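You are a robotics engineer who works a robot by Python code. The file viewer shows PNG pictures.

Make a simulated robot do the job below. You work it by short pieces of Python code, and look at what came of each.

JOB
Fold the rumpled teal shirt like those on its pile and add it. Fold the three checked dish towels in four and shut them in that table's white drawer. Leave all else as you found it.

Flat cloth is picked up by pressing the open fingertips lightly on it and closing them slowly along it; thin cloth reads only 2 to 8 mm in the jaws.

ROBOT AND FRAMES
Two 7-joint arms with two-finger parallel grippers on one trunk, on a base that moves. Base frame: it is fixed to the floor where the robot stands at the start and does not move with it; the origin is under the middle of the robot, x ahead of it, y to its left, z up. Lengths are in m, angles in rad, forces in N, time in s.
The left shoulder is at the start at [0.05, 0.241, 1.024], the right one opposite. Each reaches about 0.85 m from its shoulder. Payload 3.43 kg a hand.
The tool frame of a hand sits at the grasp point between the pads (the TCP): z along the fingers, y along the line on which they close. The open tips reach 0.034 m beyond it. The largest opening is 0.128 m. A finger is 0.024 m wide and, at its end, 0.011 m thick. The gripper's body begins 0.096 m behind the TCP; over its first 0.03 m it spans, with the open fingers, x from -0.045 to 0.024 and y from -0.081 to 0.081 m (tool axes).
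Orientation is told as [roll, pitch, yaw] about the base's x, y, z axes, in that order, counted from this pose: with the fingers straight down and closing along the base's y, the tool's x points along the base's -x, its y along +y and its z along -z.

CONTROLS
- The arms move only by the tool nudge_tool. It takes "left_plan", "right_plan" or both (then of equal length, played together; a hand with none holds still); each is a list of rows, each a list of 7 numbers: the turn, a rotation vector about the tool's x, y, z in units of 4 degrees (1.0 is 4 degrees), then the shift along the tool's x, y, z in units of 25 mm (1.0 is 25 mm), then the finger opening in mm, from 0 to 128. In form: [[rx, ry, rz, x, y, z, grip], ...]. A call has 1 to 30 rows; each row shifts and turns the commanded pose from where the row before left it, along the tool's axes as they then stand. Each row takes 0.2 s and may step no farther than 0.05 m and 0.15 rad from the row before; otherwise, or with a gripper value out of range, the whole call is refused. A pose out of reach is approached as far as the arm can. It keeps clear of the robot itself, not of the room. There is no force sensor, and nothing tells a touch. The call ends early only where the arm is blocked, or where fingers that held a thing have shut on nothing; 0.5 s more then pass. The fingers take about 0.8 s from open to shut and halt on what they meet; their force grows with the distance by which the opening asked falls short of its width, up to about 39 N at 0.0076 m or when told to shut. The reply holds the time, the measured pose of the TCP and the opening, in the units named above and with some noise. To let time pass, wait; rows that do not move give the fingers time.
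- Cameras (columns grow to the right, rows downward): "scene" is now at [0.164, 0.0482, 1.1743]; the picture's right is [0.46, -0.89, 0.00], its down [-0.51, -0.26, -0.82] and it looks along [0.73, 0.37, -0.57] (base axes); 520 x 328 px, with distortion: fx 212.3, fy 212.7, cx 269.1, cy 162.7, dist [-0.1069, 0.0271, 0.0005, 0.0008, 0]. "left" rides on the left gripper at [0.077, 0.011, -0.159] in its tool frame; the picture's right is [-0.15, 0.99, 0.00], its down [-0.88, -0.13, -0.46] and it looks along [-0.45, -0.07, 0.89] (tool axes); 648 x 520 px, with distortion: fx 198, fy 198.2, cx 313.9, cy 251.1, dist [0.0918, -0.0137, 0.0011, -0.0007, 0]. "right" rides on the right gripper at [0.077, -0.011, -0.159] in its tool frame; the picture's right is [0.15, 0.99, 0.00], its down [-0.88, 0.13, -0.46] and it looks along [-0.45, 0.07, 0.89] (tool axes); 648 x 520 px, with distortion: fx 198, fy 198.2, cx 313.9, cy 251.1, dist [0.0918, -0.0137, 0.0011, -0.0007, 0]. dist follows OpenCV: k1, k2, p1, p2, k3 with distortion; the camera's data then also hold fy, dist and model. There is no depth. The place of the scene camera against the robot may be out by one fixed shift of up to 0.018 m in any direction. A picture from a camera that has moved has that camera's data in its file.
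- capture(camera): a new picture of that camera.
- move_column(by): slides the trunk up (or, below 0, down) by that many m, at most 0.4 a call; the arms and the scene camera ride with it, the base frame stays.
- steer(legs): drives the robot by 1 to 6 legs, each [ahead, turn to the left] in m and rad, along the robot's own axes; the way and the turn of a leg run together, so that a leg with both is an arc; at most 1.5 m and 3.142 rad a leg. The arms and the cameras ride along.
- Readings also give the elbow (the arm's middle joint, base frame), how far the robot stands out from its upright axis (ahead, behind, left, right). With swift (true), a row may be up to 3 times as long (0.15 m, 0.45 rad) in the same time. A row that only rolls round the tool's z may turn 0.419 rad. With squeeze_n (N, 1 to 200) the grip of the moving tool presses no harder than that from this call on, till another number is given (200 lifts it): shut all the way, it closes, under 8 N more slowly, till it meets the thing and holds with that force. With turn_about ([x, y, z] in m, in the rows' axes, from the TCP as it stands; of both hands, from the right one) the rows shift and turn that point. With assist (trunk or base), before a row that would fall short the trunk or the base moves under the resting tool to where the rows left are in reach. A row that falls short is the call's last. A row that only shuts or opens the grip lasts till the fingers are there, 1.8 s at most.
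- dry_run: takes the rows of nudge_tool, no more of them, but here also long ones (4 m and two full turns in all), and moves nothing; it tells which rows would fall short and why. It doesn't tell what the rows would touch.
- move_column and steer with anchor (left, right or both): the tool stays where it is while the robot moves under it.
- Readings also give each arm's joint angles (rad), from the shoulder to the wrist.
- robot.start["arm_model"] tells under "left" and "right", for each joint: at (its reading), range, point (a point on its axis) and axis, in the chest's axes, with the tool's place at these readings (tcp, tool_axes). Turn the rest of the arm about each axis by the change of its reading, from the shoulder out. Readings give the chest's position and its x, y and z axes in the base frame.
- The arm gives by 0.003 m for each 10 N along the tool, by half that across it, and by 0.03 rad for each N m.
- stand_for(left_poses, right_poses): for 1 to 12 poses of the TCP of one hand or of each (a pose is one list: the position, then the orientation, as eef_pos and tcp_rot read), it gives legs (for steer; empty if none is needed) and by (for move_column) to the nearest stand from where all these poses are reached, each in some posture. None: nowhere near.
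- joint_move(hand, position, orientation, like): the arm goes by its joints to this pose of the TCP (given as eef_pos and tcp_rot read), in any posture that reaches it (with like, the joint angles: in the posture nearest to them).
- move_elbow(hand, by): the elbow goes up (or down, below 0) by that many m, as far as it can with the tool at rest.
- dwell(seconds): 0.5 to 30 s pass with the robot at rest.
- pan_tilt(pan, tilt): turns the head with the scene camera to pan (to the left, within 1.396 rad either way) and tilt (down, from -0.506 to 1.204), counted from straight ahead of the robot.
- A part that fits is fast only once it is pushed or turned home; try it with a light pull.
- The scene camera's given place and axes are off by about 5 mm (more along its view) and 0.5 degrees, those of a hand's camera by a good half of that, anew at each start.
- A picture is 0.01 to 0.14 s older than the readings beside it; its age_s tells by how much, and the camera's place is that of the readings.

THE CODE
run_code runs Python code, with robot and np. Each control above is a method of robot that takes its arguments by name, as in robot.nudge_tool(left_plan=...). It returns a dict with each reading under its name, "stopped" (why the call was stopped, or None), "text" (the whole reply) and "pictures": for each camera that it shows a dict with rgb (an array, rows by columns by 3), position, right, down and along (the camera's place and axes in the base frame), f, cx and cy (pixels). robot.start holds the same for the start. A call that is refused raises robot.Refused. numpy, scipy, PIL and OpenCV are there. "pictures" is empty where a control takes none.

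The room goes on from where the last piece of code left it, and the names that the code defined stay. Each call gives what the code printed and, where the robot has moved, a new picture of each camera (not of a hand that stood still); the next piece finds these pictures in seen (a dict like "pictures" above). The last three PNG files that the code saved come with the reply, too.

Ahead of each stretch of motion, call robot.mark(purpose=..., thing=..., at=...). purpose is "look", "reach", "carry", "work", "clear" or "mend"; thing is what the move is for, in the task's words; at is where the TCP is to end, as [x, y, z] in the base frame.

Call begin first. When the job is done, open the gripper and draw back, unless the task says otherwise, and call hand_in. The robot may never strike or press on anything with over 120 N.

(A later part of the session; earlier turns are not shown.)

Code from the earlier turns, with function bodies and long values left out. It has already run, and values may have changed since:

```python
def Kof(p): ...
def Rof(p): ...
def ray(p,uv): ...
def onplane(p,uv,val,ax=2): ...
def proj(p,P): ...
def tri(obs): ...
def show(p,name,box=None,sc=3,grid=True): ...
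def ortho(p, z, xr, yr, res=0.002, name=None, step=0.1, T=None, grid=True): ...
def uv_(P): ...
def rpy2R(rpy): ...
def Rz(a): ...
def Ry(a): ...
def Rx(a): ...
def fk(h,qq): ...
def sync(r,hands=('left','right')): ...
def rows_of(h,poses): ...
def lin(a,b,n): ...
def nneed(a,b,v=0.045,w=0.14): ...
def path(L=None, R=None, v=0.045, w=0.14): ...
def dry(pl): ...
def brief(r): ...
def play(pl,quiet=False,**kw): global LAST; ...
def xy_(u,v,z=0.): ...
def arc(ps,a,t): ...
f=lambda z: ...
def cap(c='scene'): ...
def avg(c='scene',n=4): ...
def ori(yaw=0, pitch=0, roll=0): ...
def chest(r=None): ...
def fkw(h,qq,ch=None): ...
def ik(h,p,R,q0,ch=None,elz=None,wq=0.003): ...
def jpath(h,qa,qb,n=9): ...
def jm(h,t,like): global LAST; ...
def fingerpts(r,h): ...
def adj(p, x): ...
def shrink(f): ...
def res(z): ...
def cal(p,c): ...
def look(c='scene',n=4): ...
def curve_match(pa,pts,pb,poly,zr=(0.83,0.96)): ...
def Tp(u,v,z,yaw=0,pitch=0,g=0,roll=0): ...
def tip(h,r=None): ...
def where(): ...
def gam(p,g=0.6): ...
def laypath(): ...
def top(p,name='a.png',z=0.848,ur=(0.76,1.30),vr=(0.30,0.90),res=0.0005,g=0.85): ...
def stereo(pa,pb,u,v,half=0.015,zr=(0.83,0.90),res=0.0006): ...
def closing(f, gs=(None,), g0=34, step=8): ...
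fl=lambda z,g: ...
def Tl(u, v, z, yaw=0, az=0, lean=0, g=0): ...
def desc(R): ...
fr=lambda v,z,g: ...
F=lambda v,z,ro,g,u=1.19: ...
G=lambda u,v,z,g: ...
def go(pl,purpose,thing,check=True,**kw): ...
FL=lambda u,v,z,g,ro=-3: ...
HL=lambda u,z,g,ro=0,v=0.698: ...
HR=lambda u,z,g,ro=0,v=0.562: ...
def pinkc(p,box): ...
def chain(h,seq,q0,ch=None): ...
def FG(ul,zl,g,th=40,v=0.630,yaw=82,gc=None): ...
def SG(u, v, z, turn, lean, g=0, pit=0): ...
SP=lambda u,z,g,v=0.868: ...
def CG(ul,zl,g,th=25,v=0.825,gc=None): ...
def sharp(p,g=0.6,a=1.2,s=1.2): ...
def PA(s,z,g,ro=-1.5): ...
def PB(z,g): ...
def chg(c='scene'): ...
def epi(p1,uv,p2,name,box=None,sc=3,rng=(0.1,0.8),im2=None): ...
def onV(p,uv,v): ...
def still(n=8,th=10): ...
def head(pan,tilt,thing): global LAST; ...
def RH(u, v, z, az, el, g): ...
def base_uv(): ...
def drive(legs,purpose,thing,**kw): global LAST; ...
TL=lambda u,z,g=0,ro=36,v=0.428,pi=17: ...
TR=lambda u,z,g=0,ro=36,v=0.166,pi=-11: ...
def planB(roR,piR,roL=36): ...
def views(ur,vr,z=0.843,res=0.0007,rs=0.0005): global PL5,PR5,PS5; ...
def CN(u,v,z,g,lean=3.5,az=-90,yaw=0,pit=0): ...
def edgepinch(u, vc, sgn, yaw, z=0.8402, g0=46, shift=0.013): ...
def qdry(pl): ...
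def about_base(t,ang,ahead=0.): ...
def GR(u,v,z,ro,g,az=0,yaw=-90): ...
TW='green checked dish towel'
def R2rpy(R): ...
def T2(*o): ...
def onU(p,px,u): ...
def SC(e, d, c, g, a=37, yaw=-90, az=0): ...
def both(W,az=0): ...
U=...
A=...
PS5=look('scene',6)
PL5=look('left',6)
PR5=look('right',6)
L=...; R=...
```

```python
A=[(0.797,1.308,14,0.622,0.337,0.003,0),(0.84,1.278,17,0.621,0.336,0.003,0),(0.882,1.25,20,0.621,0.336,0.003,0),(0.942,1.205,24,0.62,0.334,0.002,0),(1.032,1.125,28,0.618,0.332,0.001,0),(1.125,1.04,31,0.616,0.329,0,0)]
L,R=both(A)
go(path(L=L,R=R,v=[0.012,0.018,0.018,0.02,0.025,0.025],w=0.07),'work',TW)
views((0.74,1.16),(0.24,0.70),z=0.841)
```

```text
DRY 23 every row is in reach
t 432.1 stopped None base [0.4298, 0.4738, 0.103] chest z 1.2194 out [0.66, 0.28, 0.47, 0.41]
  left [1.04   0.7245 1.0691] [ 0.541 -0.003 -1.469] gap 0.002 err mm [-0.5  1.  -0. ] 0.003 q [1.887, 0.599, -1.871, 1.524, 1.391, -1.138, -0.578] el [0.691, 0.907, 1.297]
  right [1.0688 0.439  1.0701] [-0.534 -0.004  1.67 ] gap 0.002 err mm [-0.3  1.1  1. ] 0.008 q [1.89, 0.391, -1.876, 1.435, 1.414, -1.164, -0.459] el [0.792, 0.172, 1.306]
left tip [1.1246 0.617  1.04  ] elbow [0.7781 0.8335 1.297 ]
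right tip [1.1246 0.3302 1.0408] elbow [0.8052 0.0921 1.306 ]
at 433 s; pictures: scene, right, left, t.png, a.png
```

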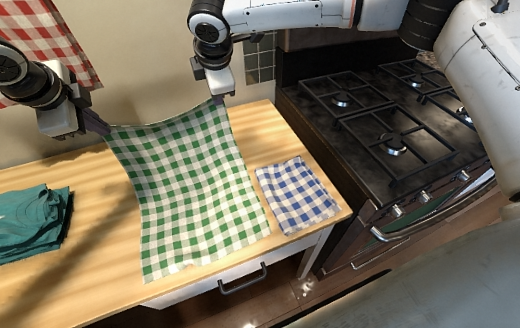

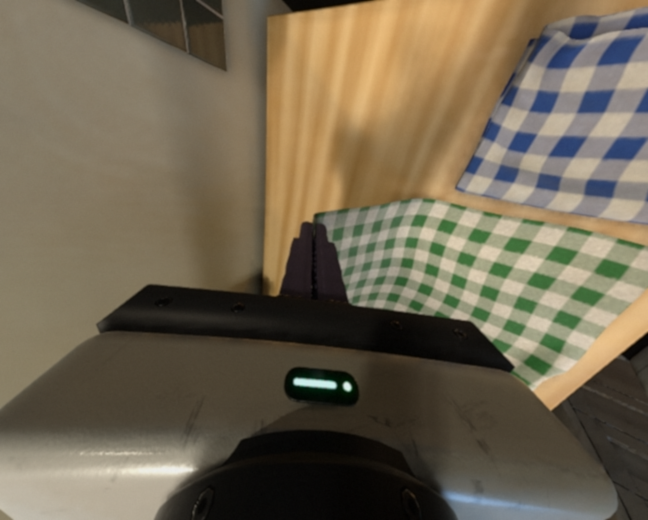

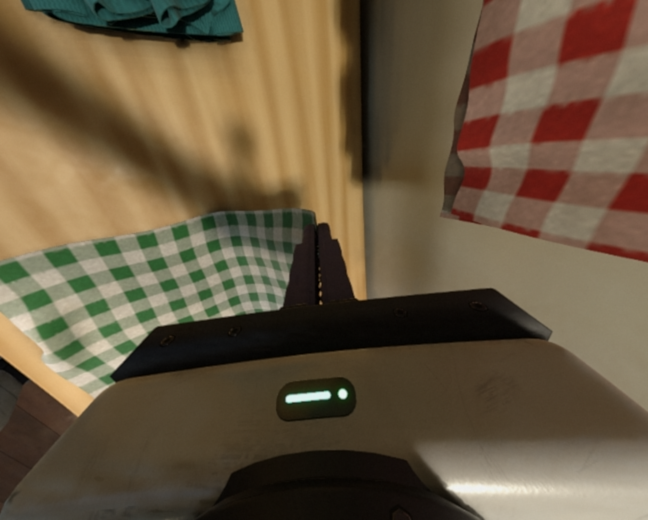

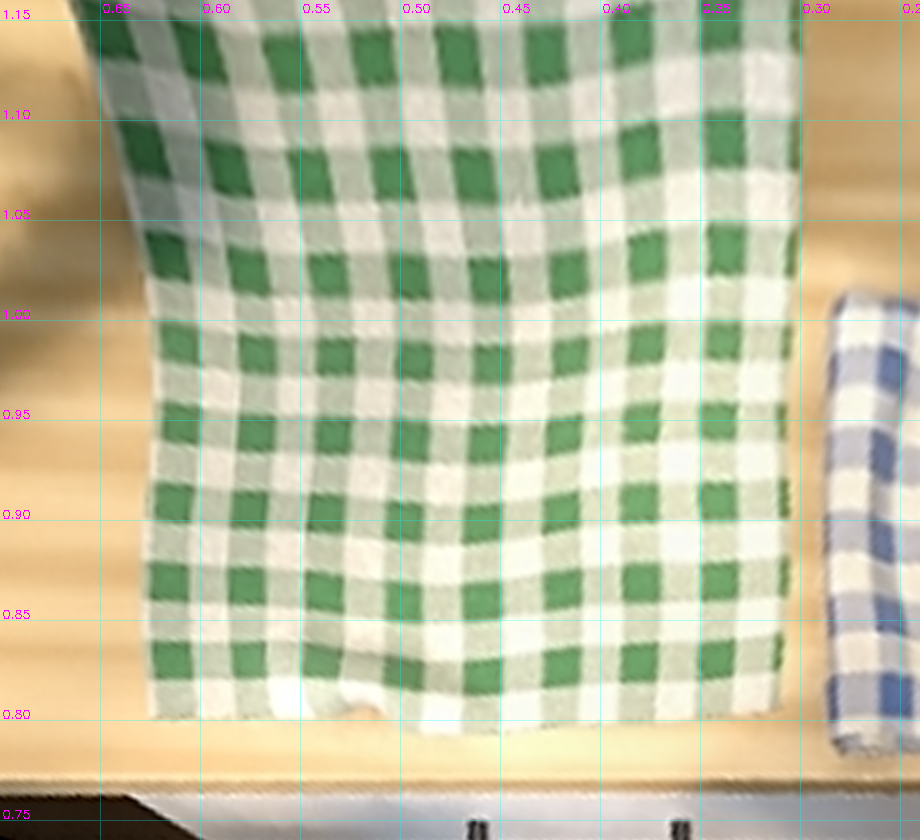

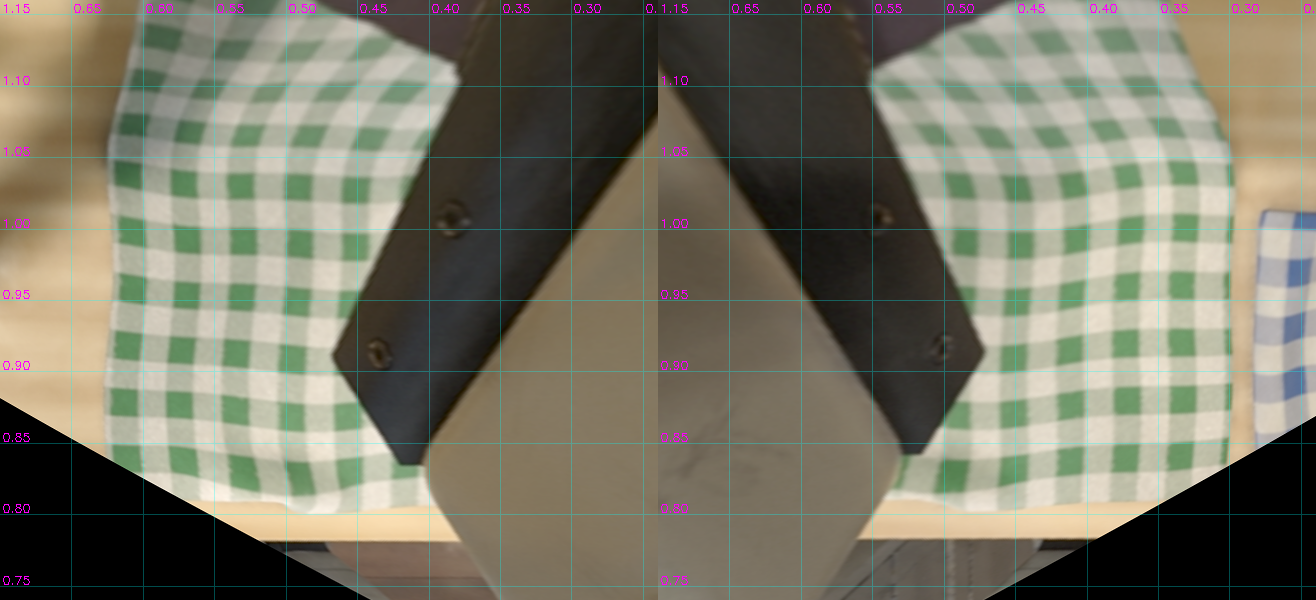

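```python
B=[(1.085,1.03,31,0.614,0.327,0,0),(1.01,1.015,30,0.612,0.324,0,0),(0.925,0.965,28,0.609,0.321,0,0),(0.866,0.90,26,0.607,0.319,0,0),(0.842,0.857,24,0.607,0.319,0,0)]
Rl=[(0.836,0.86,21,0.607,0.319,0,16),(0.822,0.866,16,0.607,0.319,0,42),(0.83,0.92,10,0.607,0.319,0,46)]
L,R=both(B+Rl);print(qdry(path(L=L,R=R,v=0.05)))
L,R=both(B)
go(path(L=L,R=R,v=[0.02,0.025,0.025,0.02,0.012],w=0.07),'work',TW)
views((0.74,1.16),(0.24,0.70),z=0.843)
```

```text
every row is in reach
DRY 21 every row is in reach
t 437.7 stopped None base [0.4298, 0.4738, 0.103] chest z 1.219 out [0.39, 0.28, 0.52, 0.44]
  left [0.7629 0.687  0.8876] [ 0.424 -0.005 -1.47 ] gap 0.002 err mm [-0.5  0.4 -0.5] 0.007 q [1.632, 0.792, -2.169, 2.442, 0.716, -1.279, 0.295] el [0.661, 0.954, 1.222]
  right [0.7915 0.4015 0.8891] [-0.421 -0.005  1.668] gap 0.002 err mm [-0.7  1.4  1. ] 0.006 q [1.67, 0.497, -2.152, 2.363, 0.824, -1.309, 0.49] el [0.795, 0.139, 1.236]
left tip [0.8417 0.6073 0.8566] elbow [0.7529 0.8832 1.222 ]
right tip [0.8415 0.3206 0.8581] elbow [0.8049 0.0589 1.236 ]
at 438 s; pictures: scene, right, left, t.png, a.png
```

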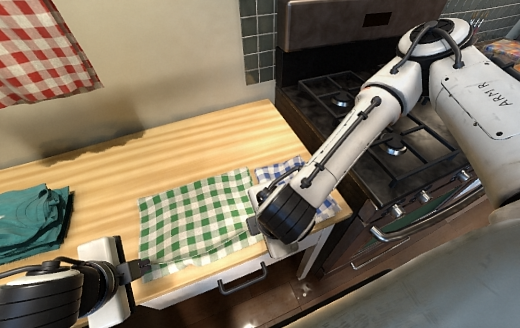

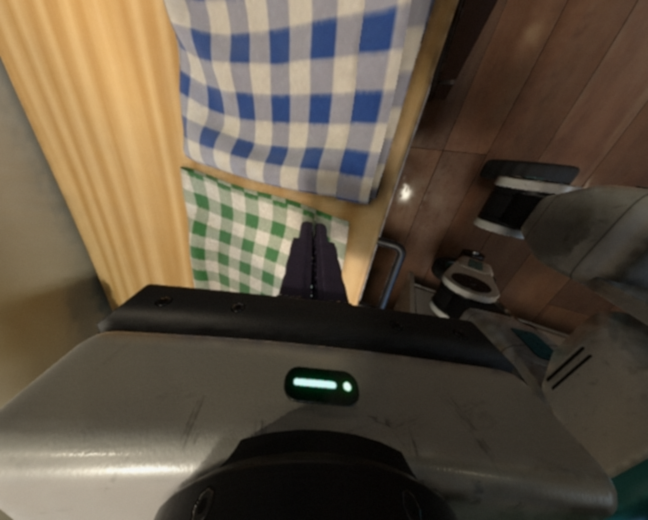

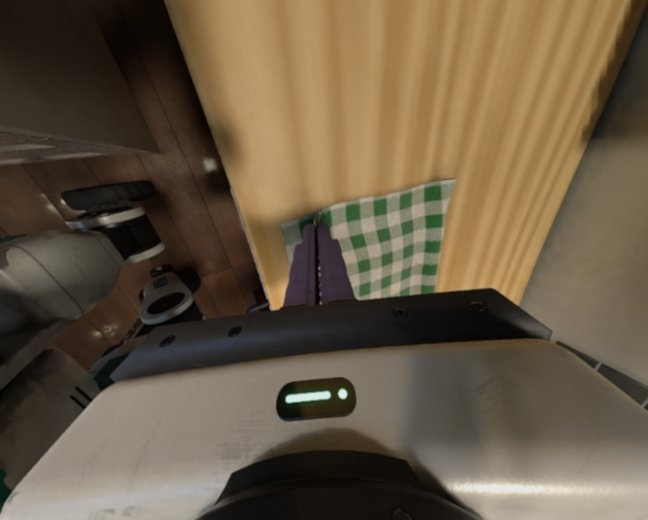

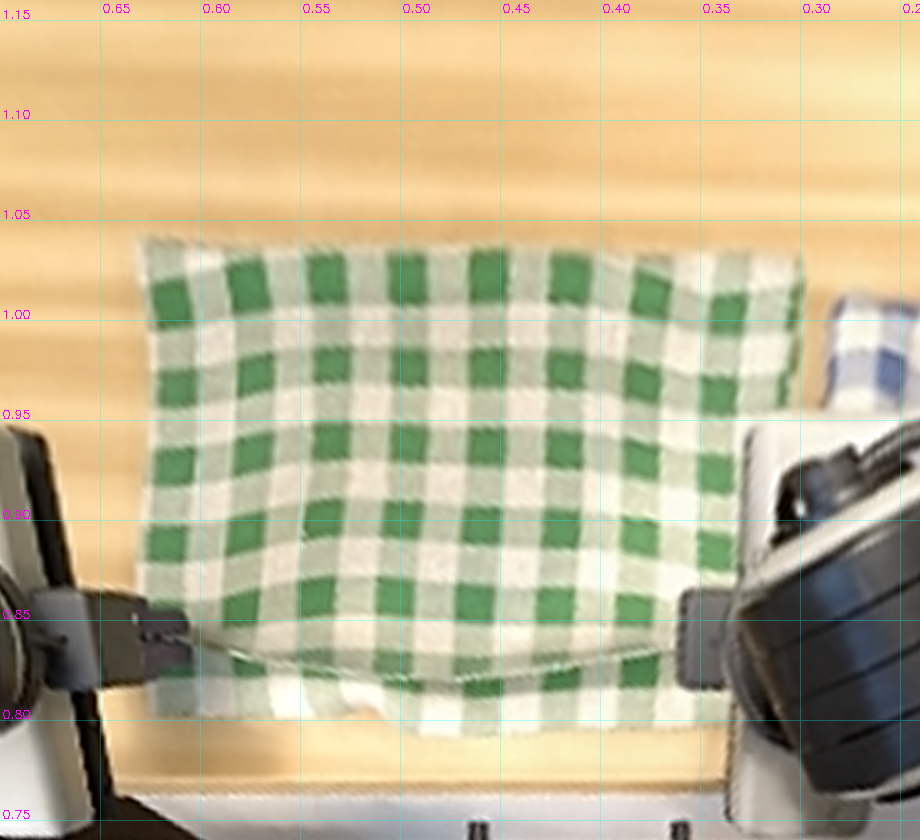

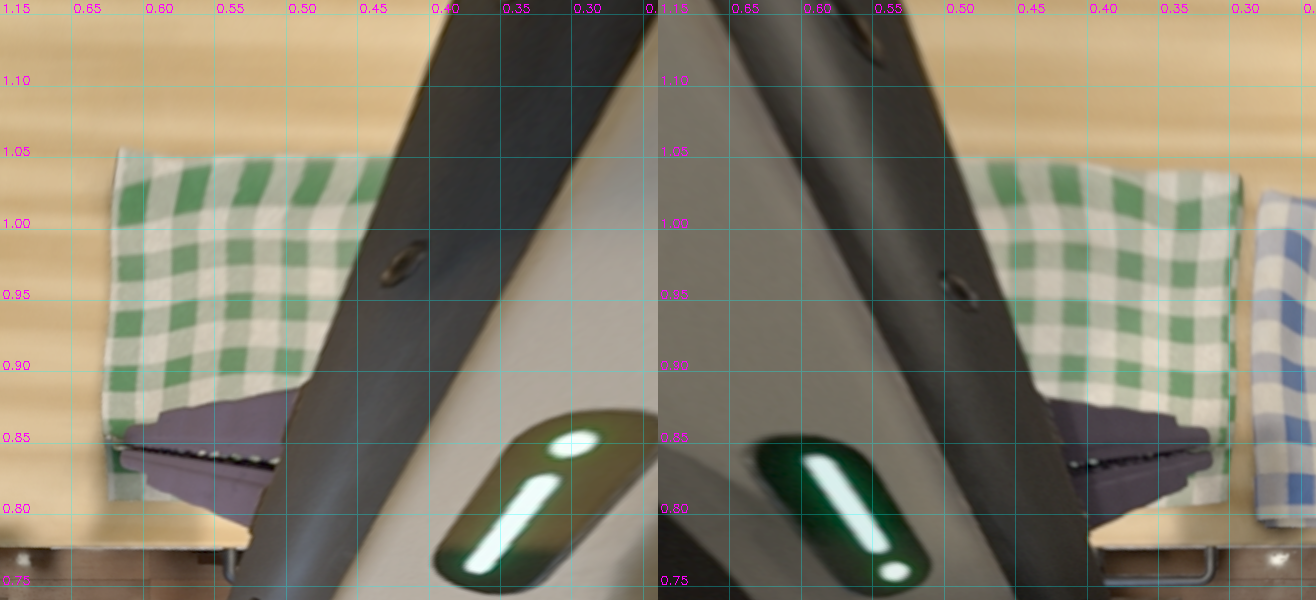

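```python
Rl=[(0.840,0.856,24,0.600,0.313,0,0),(0.834,0.859,21,0.600,0.313,0,16),(0.822,0.865,16,0.600,0.313,0,40),(0.818,0.868,14,0.600,0.313,0,46),(0.83,0.93,8,0.600,0.313,0,46)]
L,R=both(Rl)
go(path(L=L,R=R,v=[0.008,0.01,0.008,0.008,0.025],w=0.07),'clear',TW)
views((0.74,1.16),(0.24,0.70),z=0.843)
```

```text
DRY 8 every row is in reach
t 440.0 stopped None base [0.4298, 0.4738, 0.103] chest z 1.22 out [0.4, 0.28, 0.52, 0.47]
  left [0.7616 0.6805 0.9639] [ 0.143 -0.007 -1.47 ] gap 0.0461 err mm [0.4 1.1 0.2] 0.008 q [1.874, 0.812, -1.986, 2.325, 1.447, -1.271, -0.065] el [0.649, 0.957, 1.28]
  right [0.7896 0.3954 0.9652] [-0.138 -0.002  1.669] gap 0.0461 err mm [-0.3  1.6  1.5] 0.003 q [1.89, 0.611, -1.977, 2.264, 1.492, -1.243, 0.07] el [0.772, 0.107, 1.295]
left tip [0.8306 0.6008 0.9302] elbow [0.7413 0.8874 1.28  ]
right tip [0.8298 0.3147 0.9315] elbow [0.7788 0.0294 1.295 ]
at 440 s; pictures: scene, right, left, t.png, a.png
```

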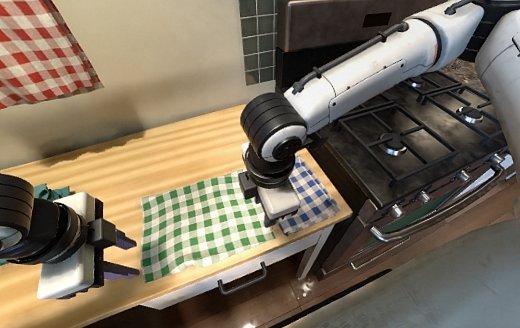

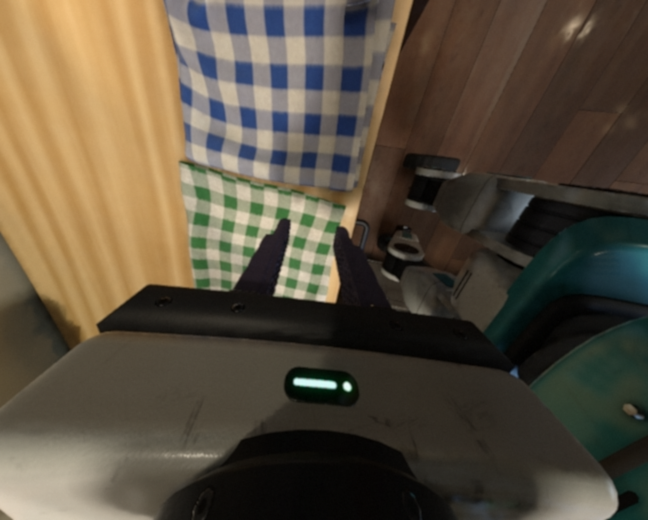

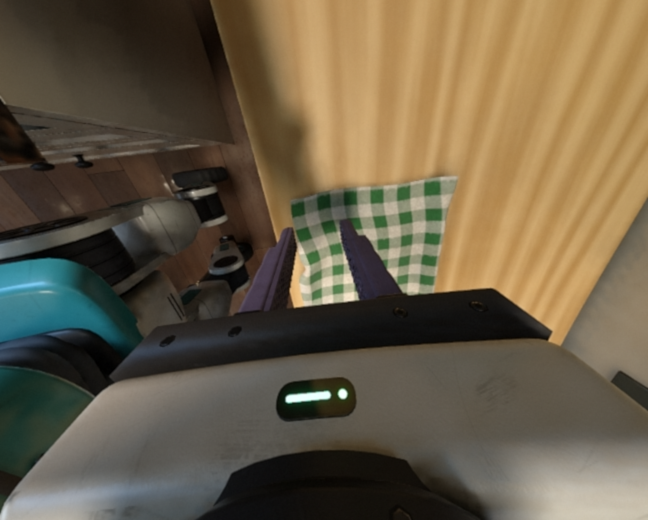

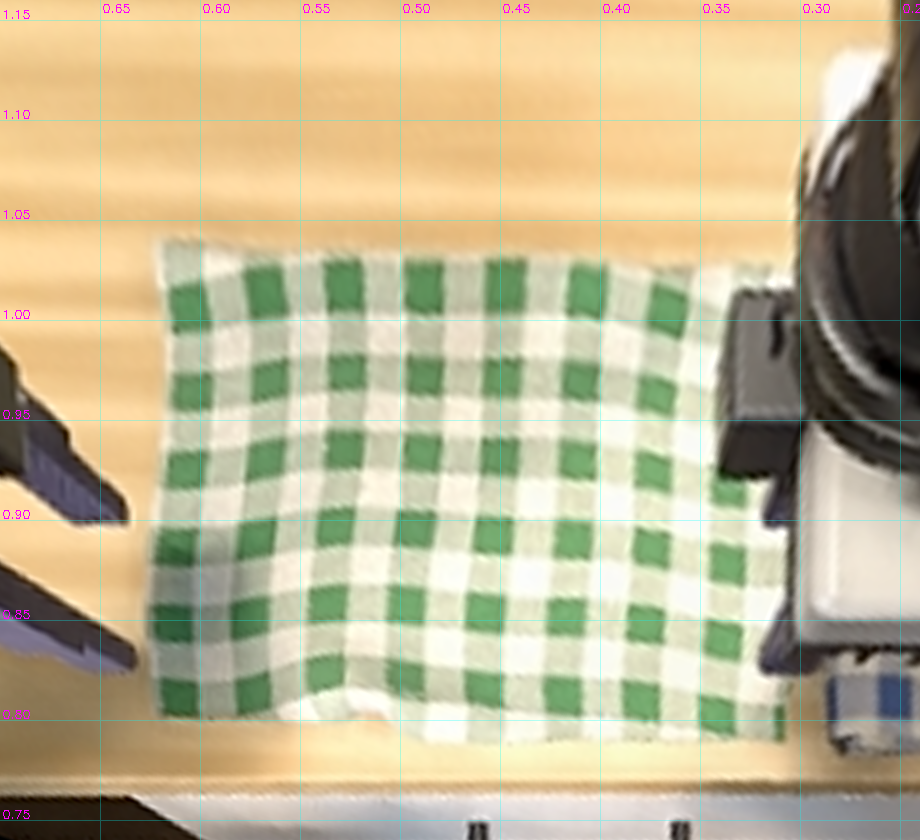

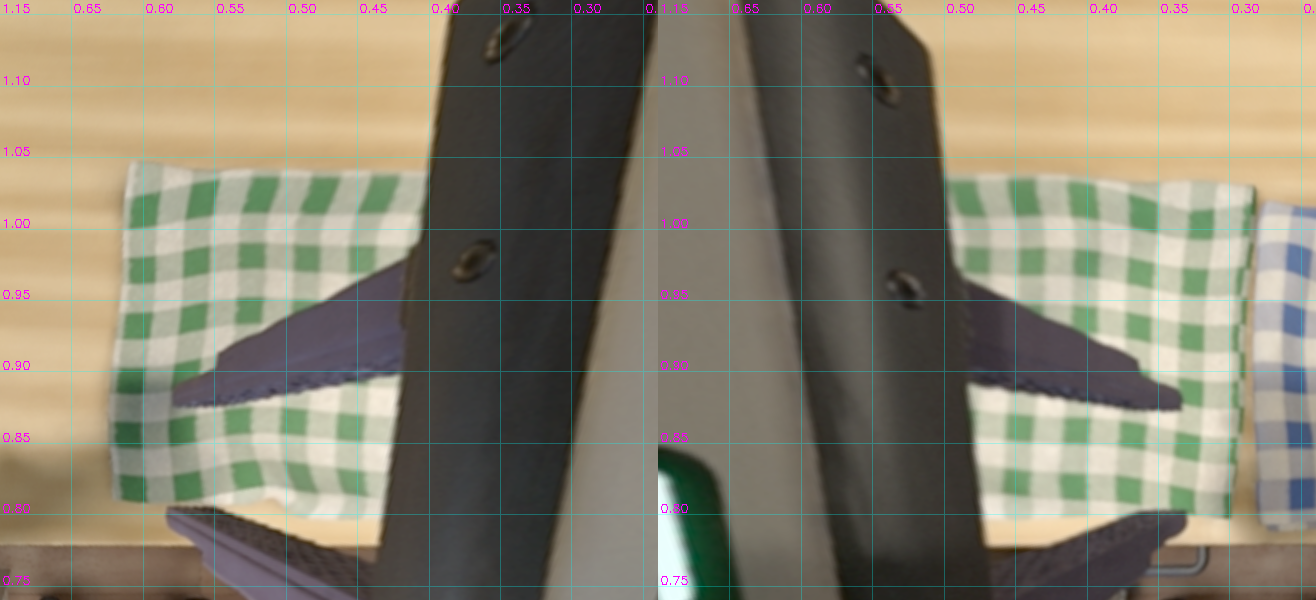

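```python
def fold2(un,uf,vn,vf,vn2,vf2,yn,yf,ln_n,ln_f,du=-0.01):
    out=[]
    for u,v,v2,y,ln in ((un,vn,vn2,yn,ln_n),(uf,vf,vf2,yf,ln_f)):
        e=edgepinch(u,v-0.011,1,y)
        S=[CN(u,v-0.011,0.92,46,3.6,-90,y),e[1],e[-1]]
        S+=[CN(u,v-0.09,0.935,0,6,-90,y),CN(u+du/2,(v+v2)/2,0.95,0,ln*.5+3,-90,y),CN(u+du,v2+0.06,0.90,0,ln,-90,y),CN(u+du,v2+0.038,0.858,0,ln,-90,y),CN(u+du,v2+0.018,0.86,30,ln,-90,y)]
        out.append(S)
    return out
for name in 'AB':
  for ang,ah in ((0,0),(0.1,0),(0.18,0),(0.25,0),(0,0.05),(0.1,0.05),(0.18,0.04),(0.1,0.08)):
    if name=='A':
        n,f=fold2(0.83,1.018,0.621,0.611,0.299,0.284,-3,177,12,0);L,R=n,f
    else:
        n,f=fold2(0.83,1.018,0.621,0.611,0.299,0.284,-3,-183,0,15);L,R=f,n
    L=[about_base(t,ang,ah) for t in L];R=[about_base(t,ang,ah) for t in R]
    import re
    tx=qdry(path(L=L,R=R,v=0.1,w=0.4))
    print(name,ang,ah,' | '.join(x[:125] for x in tx.split('\n')))
```

```text
A 0 0 right hand would fall short: row 4, 5, 6, 7, 8 (row 4: the arm would meet the robot's body; short by 0.068 m and 0.297 rad; a
A 0.1 0 right hand would fall short: row 4, 5, 6, 7 (row 4: the arm would meet the robot's body; short by 0.035 m and 0.157 rad; anot
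A 0.18 0 right hand would fall short: row 4, 5, 6, 7 (row 4: the arm would meet the robot's body; short by 0.012 m and 0.052 rad; anot
A 0.25 0 right hand would fall short: row 6 (row 6: the arm would meet the robot's body; short by 0.01 m and 0.07 rad; another posture
A 0 0.05 right hand would fall short: row 4, 5, 6, 7, 8 (row 4: the arm would meet the robot's body; short by 0.045 m and 0.209 rad; a
A 0.1 0.05 right hand would fall short: row 4, 5, 6, 7 (row 4: the arm would meet the robot's body; short by 0.01 m and 0.052 rad; anoth
A 0.18 0.04 right hand would fall short: row 6 (row 6: the arm would meet the robot's body; short by 0.005 m and 0.035 rad; another postu
A 0.1 0.08 right hand would fall short: row 5, 6 (row 5: the arm would meet the robot's body; short by 0.021 m and 0.0 rad; another post
B 0 0 right hand would fall short: row 5, 6, 7, 8 (row 5: the arm would meet the robot's body; short by 0.03 m and 0.157 rad; anoth
B 0.1 0 left hand would fall short: row 14 (row 14: the arm would meet the robot's body; short by 0.019 m and 0.0 rad; no clear postu
B 0.18 0 left hand would fall short: row 12, 13, 14 (row 12: the arm would meet the robot's body; short by 0.012 m and 0.0 rad; no cle
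B 0.25 0 left hand would fall short: row 11, 12, 13, 14 (row 11: the arm would meet the robot's body; short by 0.008 m and 0.0 rad; no
B 0 0.05 right hand would fall short: row 5, 6, 7, 8 (row 5: the arm would meet the robot's body; short by 0.035 m and 0.192 rad; anot
B 0.1 0.05 every row is in reach
B 0.18 0.04 left hand would fall short: row 13, 14 (row 13: the arm would meet the robot's body; short by 0.006 m and 0.0 rad; no clear p
B 0.1 0.08 right hand would fall short: row 7 (row 7: the arm would meet the robot's body; short by 0.004 m and 0.035 rad; another postu
at 440 s; pictures: scene
```

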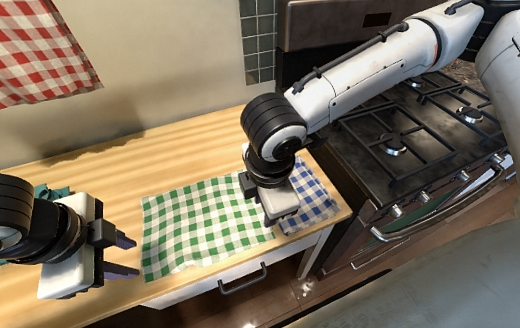

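```python
show(gam(PL5,0.55),'l.png',(120,120,290,300),5)
for px,z in [((173,179),0.08),((228,171),0.08),((200,170),0.16),((232,142),0.0),((180,150),0.0),((150,156),0.0),((222,238),0.08),((250,245),0.08)]:
    print(px,uv_(onplane(PL5,px,z)).round(3))
```

```text
(173, 179) [[0.325 0.63  0.08 ]]
(228, 171) [[0.558 0.632 0.08 ]]
(200, 170) [[0.474 0.653 0.16 ]]
(232, 142) [[0.6   0.742 0.   ]]
(180, 150) [[0.371 0.737 0.   ]]
(150, 156) [[0.243 0.728 0.   ]]
(222, 238) [[0.419 0.326 0.08 ]]
(250, 245) [[0.542 0.257 0.08 ]]
at 440 s; pictures: l.png
```

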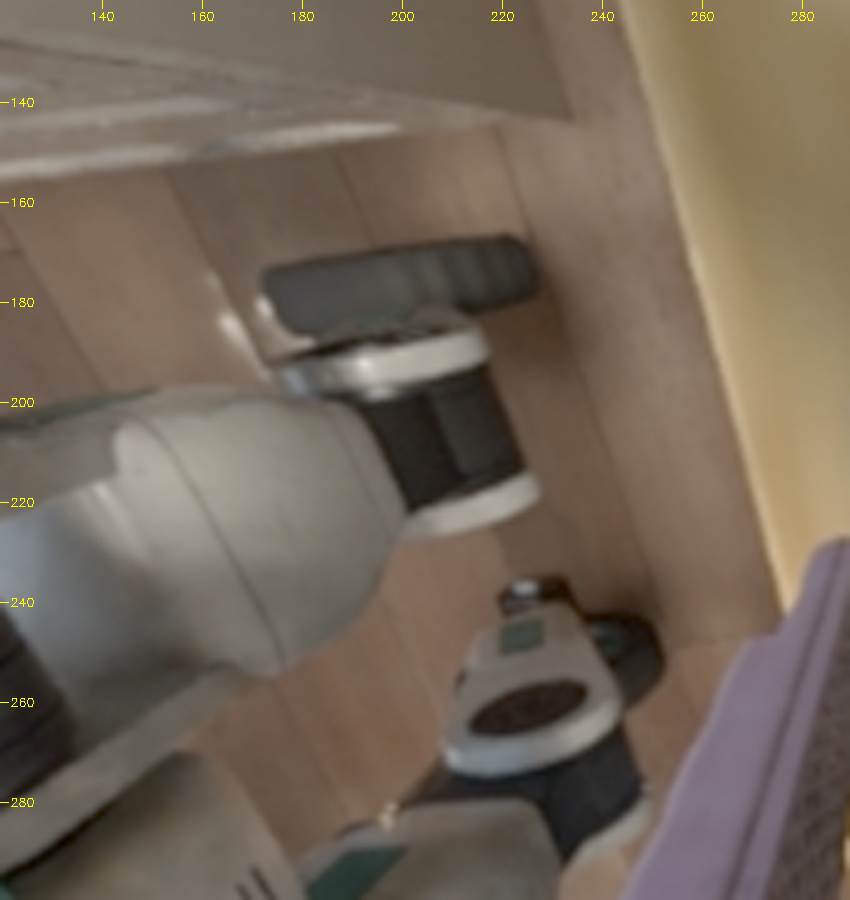

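```python
drive([[0.04,0.11]],'reach',TW)
n,f=fold2(0.83,1.018,0.621,0.611,0.299,0.284,-3,-183,0,18)
print(qdry(path(L=f,R=n,v=0.1,w=0.4)))
L=[CN(0.96,0.63,0.93,46,3.6,-90,-140),CN(1.018,0.60,0.905,46,3.6,-90,-183)]
R=[CN(0.85,0.47,0.93,46,3.6,-90,42),CN(0.83,0.61,0.905,46,3.6,-90,-3)]
go(path(L=L,R=R,v=0.035,w=0.14),'reach',TW)
views((0.76,1.10),(0.46,0.72),z=0.843,res=0.0005)
```

```text
None [0.5153 0.437  0.115 ]
left tip [0.8502 0.6409 0.9296] elbow [0.7301 0.9157 1.28  ]
right tip [0.8813 0.3559 0.9311] elbow [0.861  0.0674 1.295 ]
every row is in reach
DRY 14 every row is in reach
t 444.7 stopped None base [0.4694, 0.4863, 0.215] chest z 1.2194 out [0.62, 0.28, 0.42, 0.3]
  left [0.9524 0.7006 0.9384] [ 0.065  0.002 -3.096] gap 0.0461 err mm [-0.4 -0.2 -0.5] 0.003 q [1.651, 0.438, -1.838, 1.428, 1.723, -1.304, -2.351] el [0.724, 0.903, 1.237]
  right [0.7639 0.6918 0.9382] [-0.064 -0.004  0.047] gap 0.0461 err mm [-0.8 -0.1 -0.7] 0.002 q [1.733, -0.297, -1.866, 1.41, 1.799, -1.326, 1.813] el [0.826, 0.426, 1.261]
left tip [1.0175 0.5998 0.9045] elbow [0.8105 0.8262 1.237 ]
right tip [0.8292 0.6099 0.9043] elbow [0.8644 0.3414 1.261 ]
at 445 s; pictures: scene, right, left, t.png, a.png
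```

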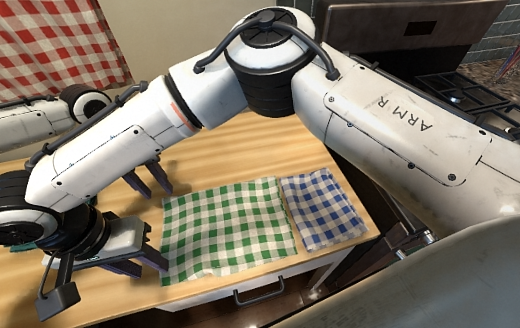

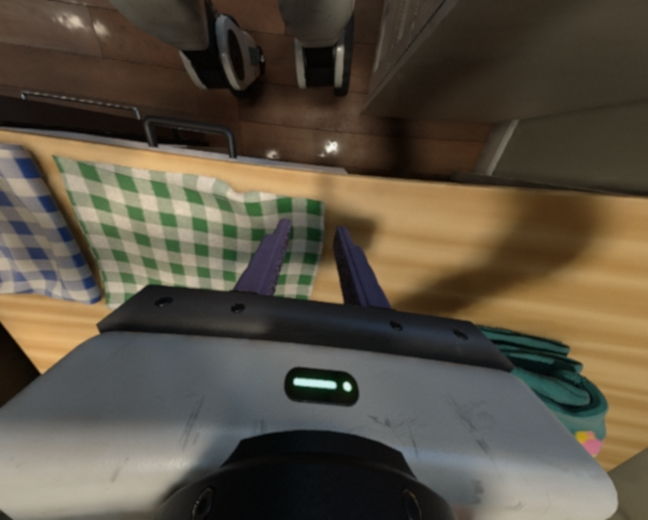

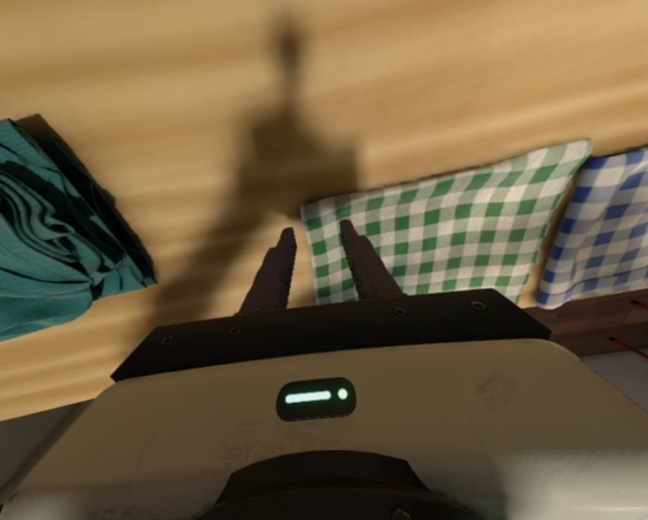

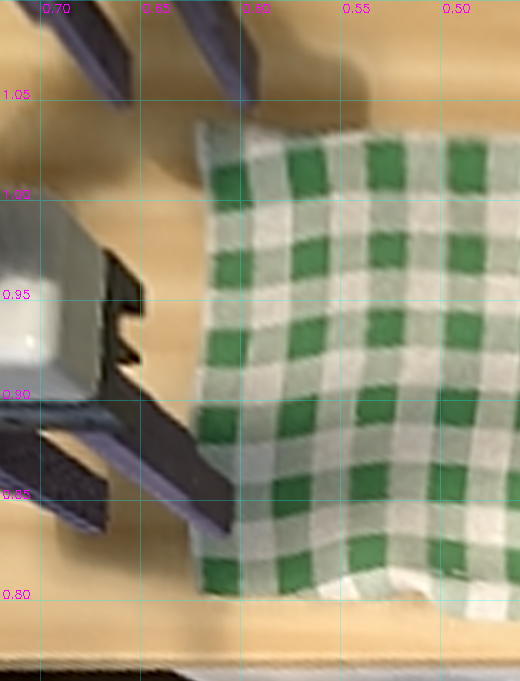

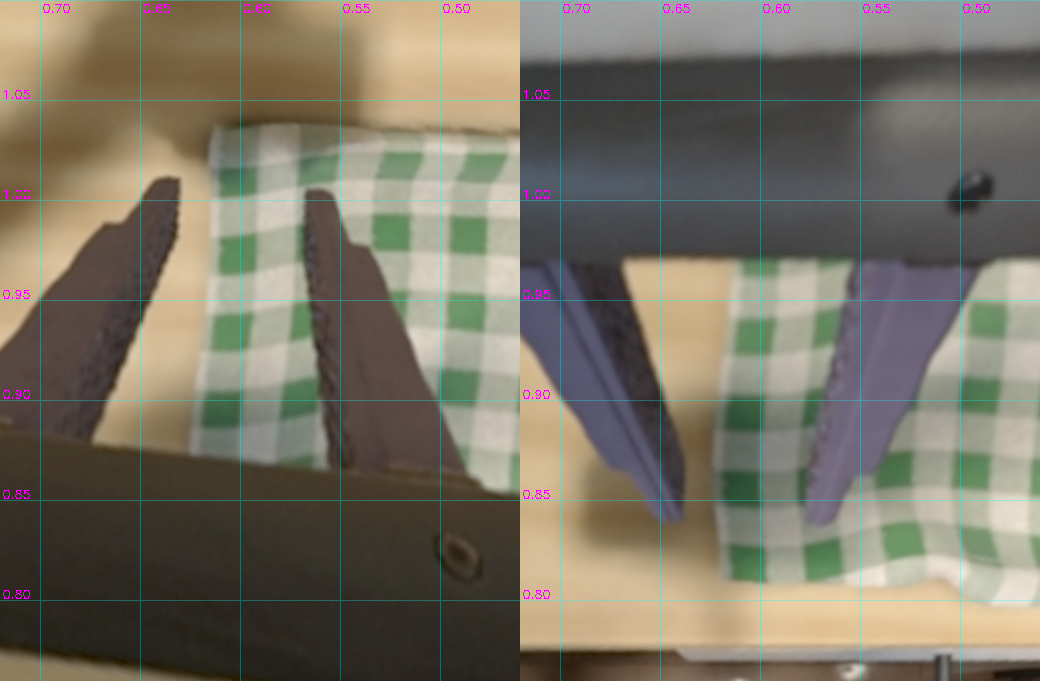

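```python
L=edgepinch(1.014,0.603,1,-183);R=edgepinch(0.832,0.610,1,-3)
go(path(L=L,R=R,v=[0.028,0.007]+[0.01]*7),'reach',TW)
PL5=look('left',3);PR5=look('right',3)
show(gam(PL5,0.6),'l.png',(255,170,385,300),6);show(gam(PR5,0.6),'r.png',(245,170,375,300),6)
```

```text
DRY 11 every row is in reach
t 448.0 stopped None base [0.4693, 0.4863, 0.215] chest z 1.2204 out [0.62, 0.28, 0.43, 0.3]
  left [0.9505 0.6921 0.8779] [ 0.143  0.009 -3.096] gap 0.0029 err mm [ 0.9 -0.9  4. ] 0.005 q [1.539, 0.44, -1.88, 1.391, 1.705, -1.145, -2.396] el [0.724, 0.903, 1.205]
  right [0.7673 0.6812 0.876 ] [-0.14  -0.005  0.052] gap 0.0026 err mm [-0.5 -0.6  2.1] 0.005 q [1.293, -0.279, -1.662, 1.306, 1.339, -1.628, 1.768] el [0.82, 0.42, 1.138]
left tip [1.0149 0.5889 0.8442] elbow [0.8105 0.8262 1.205 ]
right tip [0.8314 0.5964 0.8423] elbow [0.8578 0.336  1.138 ]
at 448 s; pictures: scene, right, left, l.png, r.png
```

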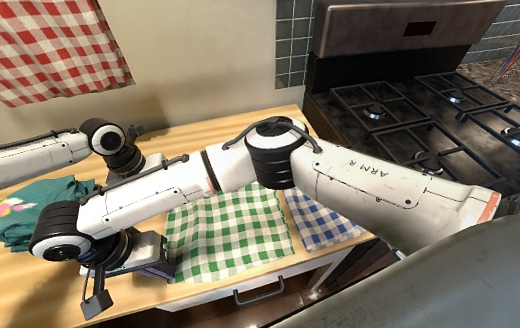

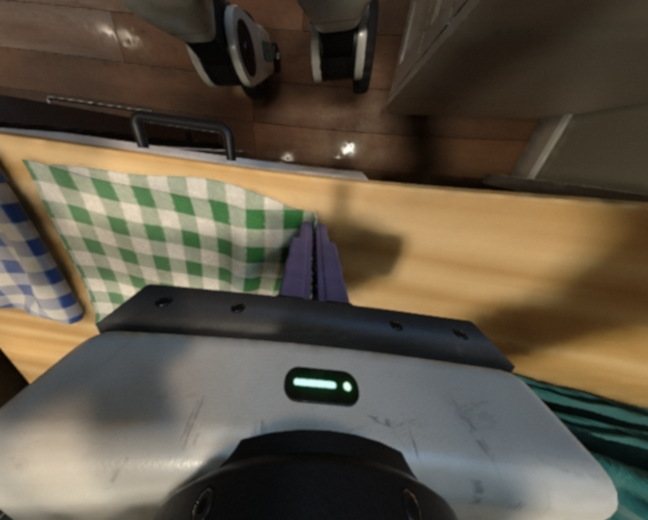

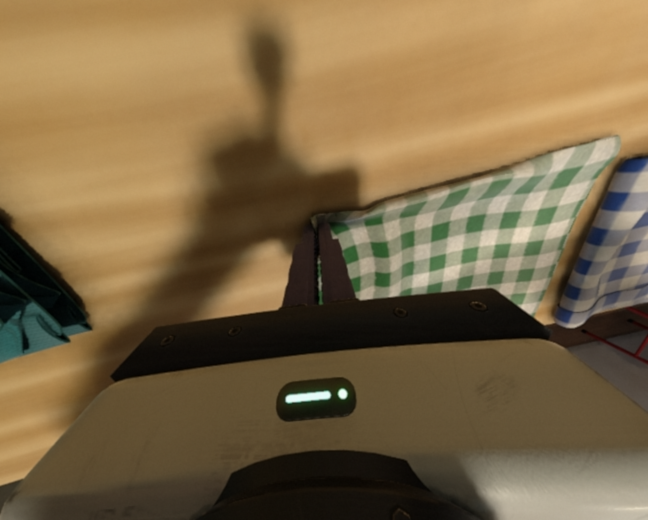

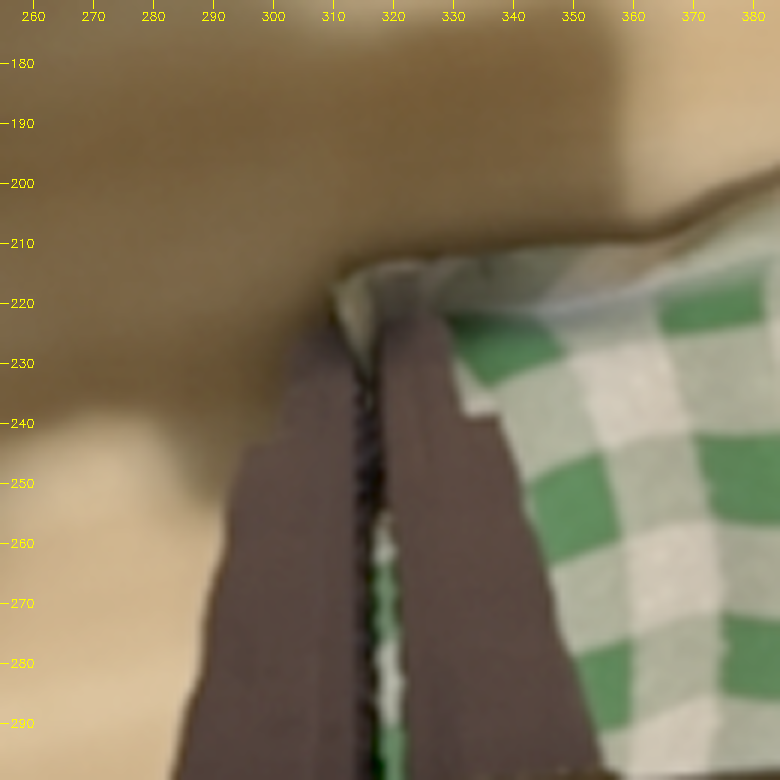

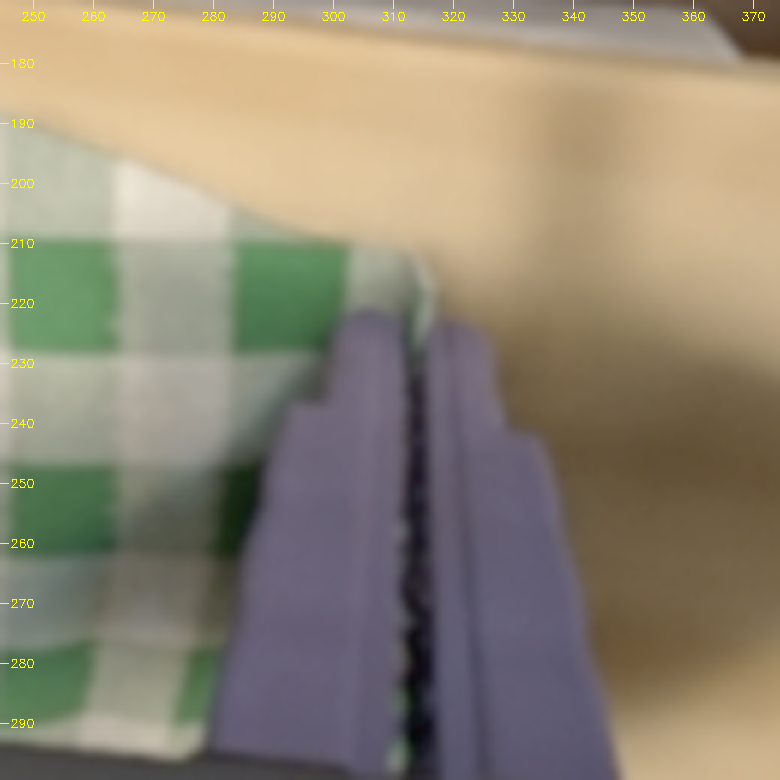

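```python
print(uv_(onplane(PR5,(23,160),0.844)).round(3),uv_(onplane(PL5,(618,137),0.846)).round(3),uv_(onplane(PR5,(97,325),0.844)).round(3))
L=[CN(1.014,0.586,0.866,0,8,-90,-183),CN(1.013,0.558,0.905,0,7,-90,-183),CN(1.012,0.515,0.937,0,6,-90,-183)]
R=[CN(0.832,0.593,0.866,0,8,-90,-3),CN(0.831,0.565,0.905,0,5,-90,-3),CN(0.829,0.523,0.937,0,2,-90,-3)]
go(path(L=L,R=R,v=[0.013,0.02,0.022]),'work',TW)
PL5=look('left',3);PR5=look('right',3)
show(gam(PL5,0.6),'l.png',(255,150,455,300),5);show(gam(PR5,0.6),'r.png',(185,150,385,300),5)
```

```text
[[0.801 0.316 0.844]] [[1.035 0.302 0.846]] [[1.022 0.299 0.844]]
DRY 9 every row is in reach
t 451.0 stopped None base [0.4694, 0.4863, 0.215] chest z 1.2203 out [0.6, 0.28, 0.37, 0.3]
  left [0.9548 0.6161 0.9698] [ 0.103  0.009 -3.096] gap 0.002 err mm [-0.4 -0.9 -1. ] 0.005 q [1.674, 0.274, -1.773, 1.391, 1.758, -1.33, -2.224] el [0.748, 0.8581, 1.247]
  right [0.7707 0.6036 0.9705] [-0.04  -0.004  0.047] gap 0.0026 err mm [-1.8 -0.7 -0.5] 0.006 q [1.398, 0.04, -1.466, 1.813, 1.436, -1.744, 1.92] el [0.866, 0.331, 1.169]
left tip [1.0117 0.5142 0.936 ] elbow [0.8299 0.7791 1.247 ]
right tip [0.8272 0.5223 0.9365] elbow [0.8947 0.2429 1.169 ]
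at 451 s; pictures: scene, right, left, l.png, r.png
```

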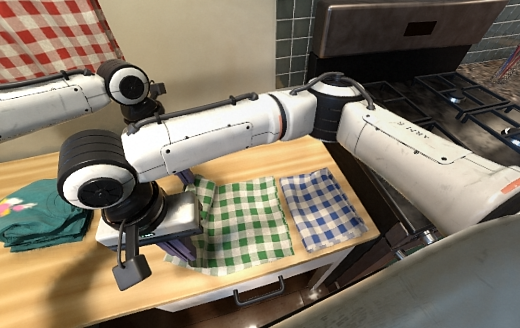

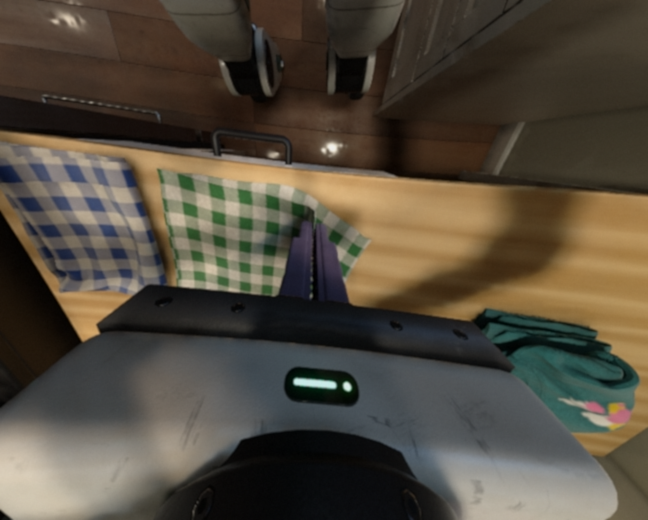

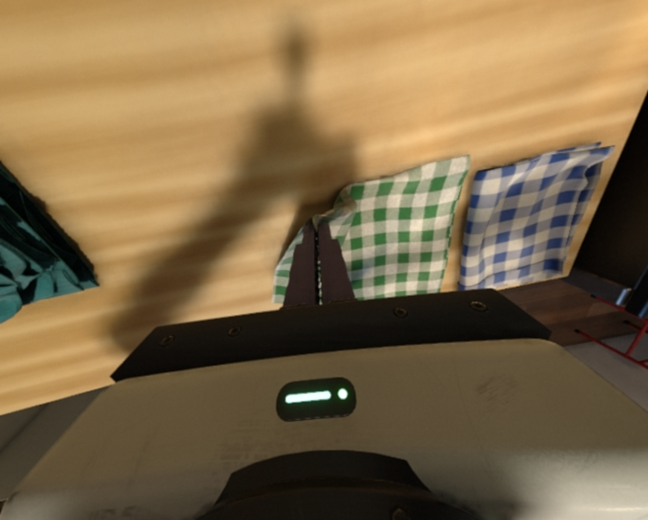

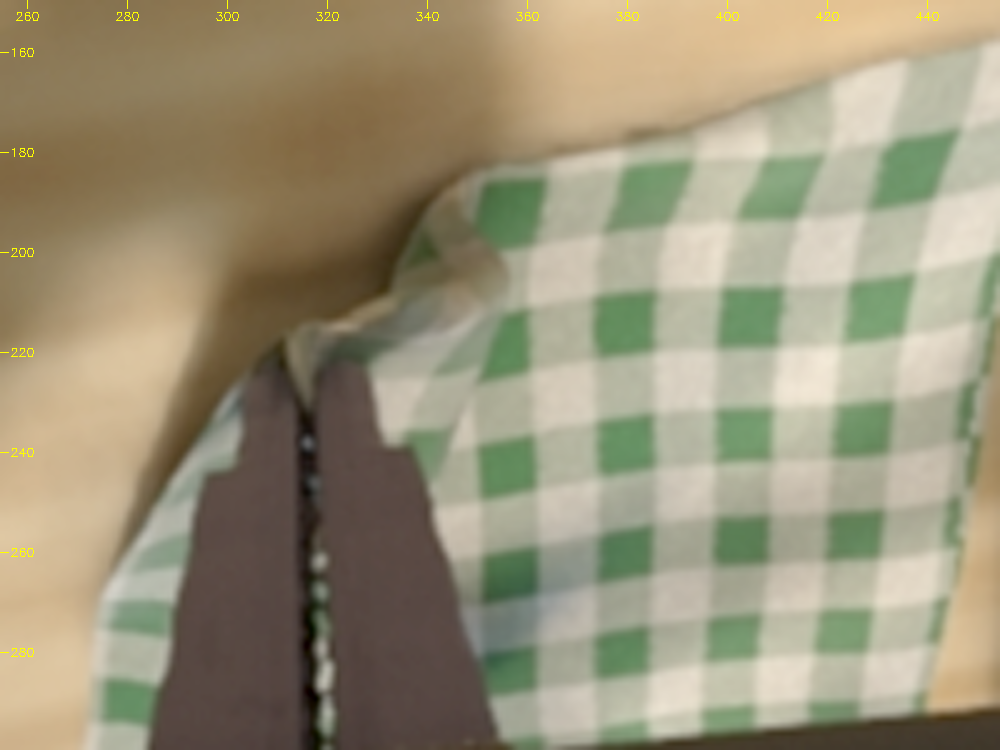

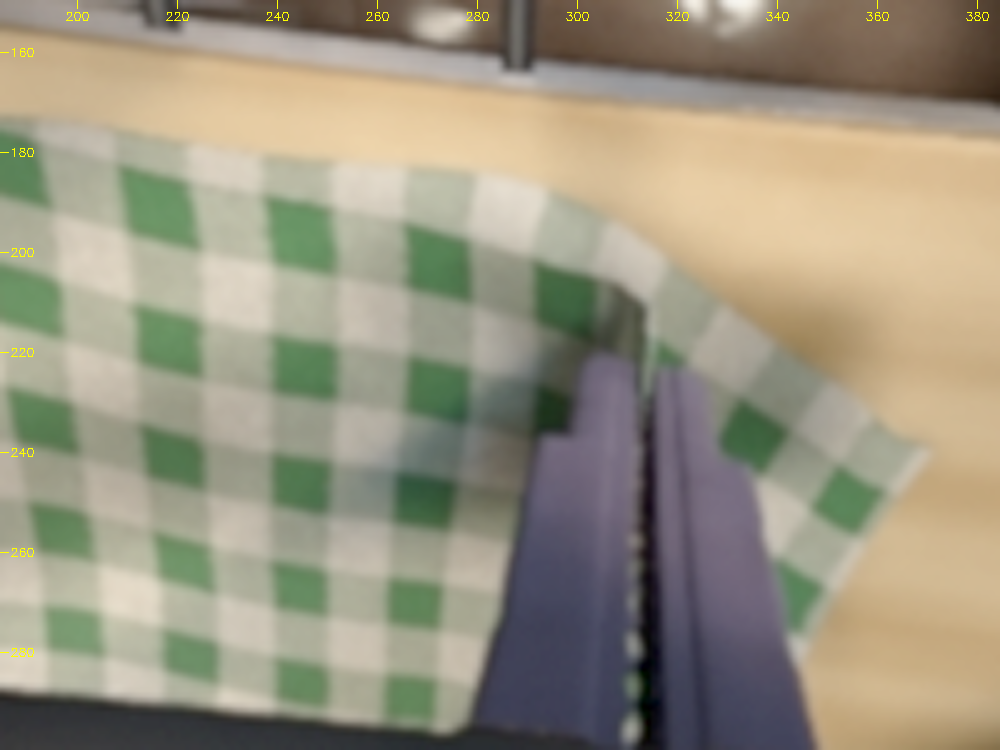

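```python
PS5=look('scene',5);PL5=look('left',5);PR5=look('right',5)
show(sharp(PS5,0.7,0.8),'s.png',(140,165,310,290),6)
top(PR5,'t.png',0.843,(0.76,1.06),(0.26,0.70),0.0005,0.7)
top(PL5,'a.png',0.843,(0.76,1.10),(0.26,0.70),0.0005,0.7)
```

```text
at 451 s; pictures: s.png, t.png, a.png
```

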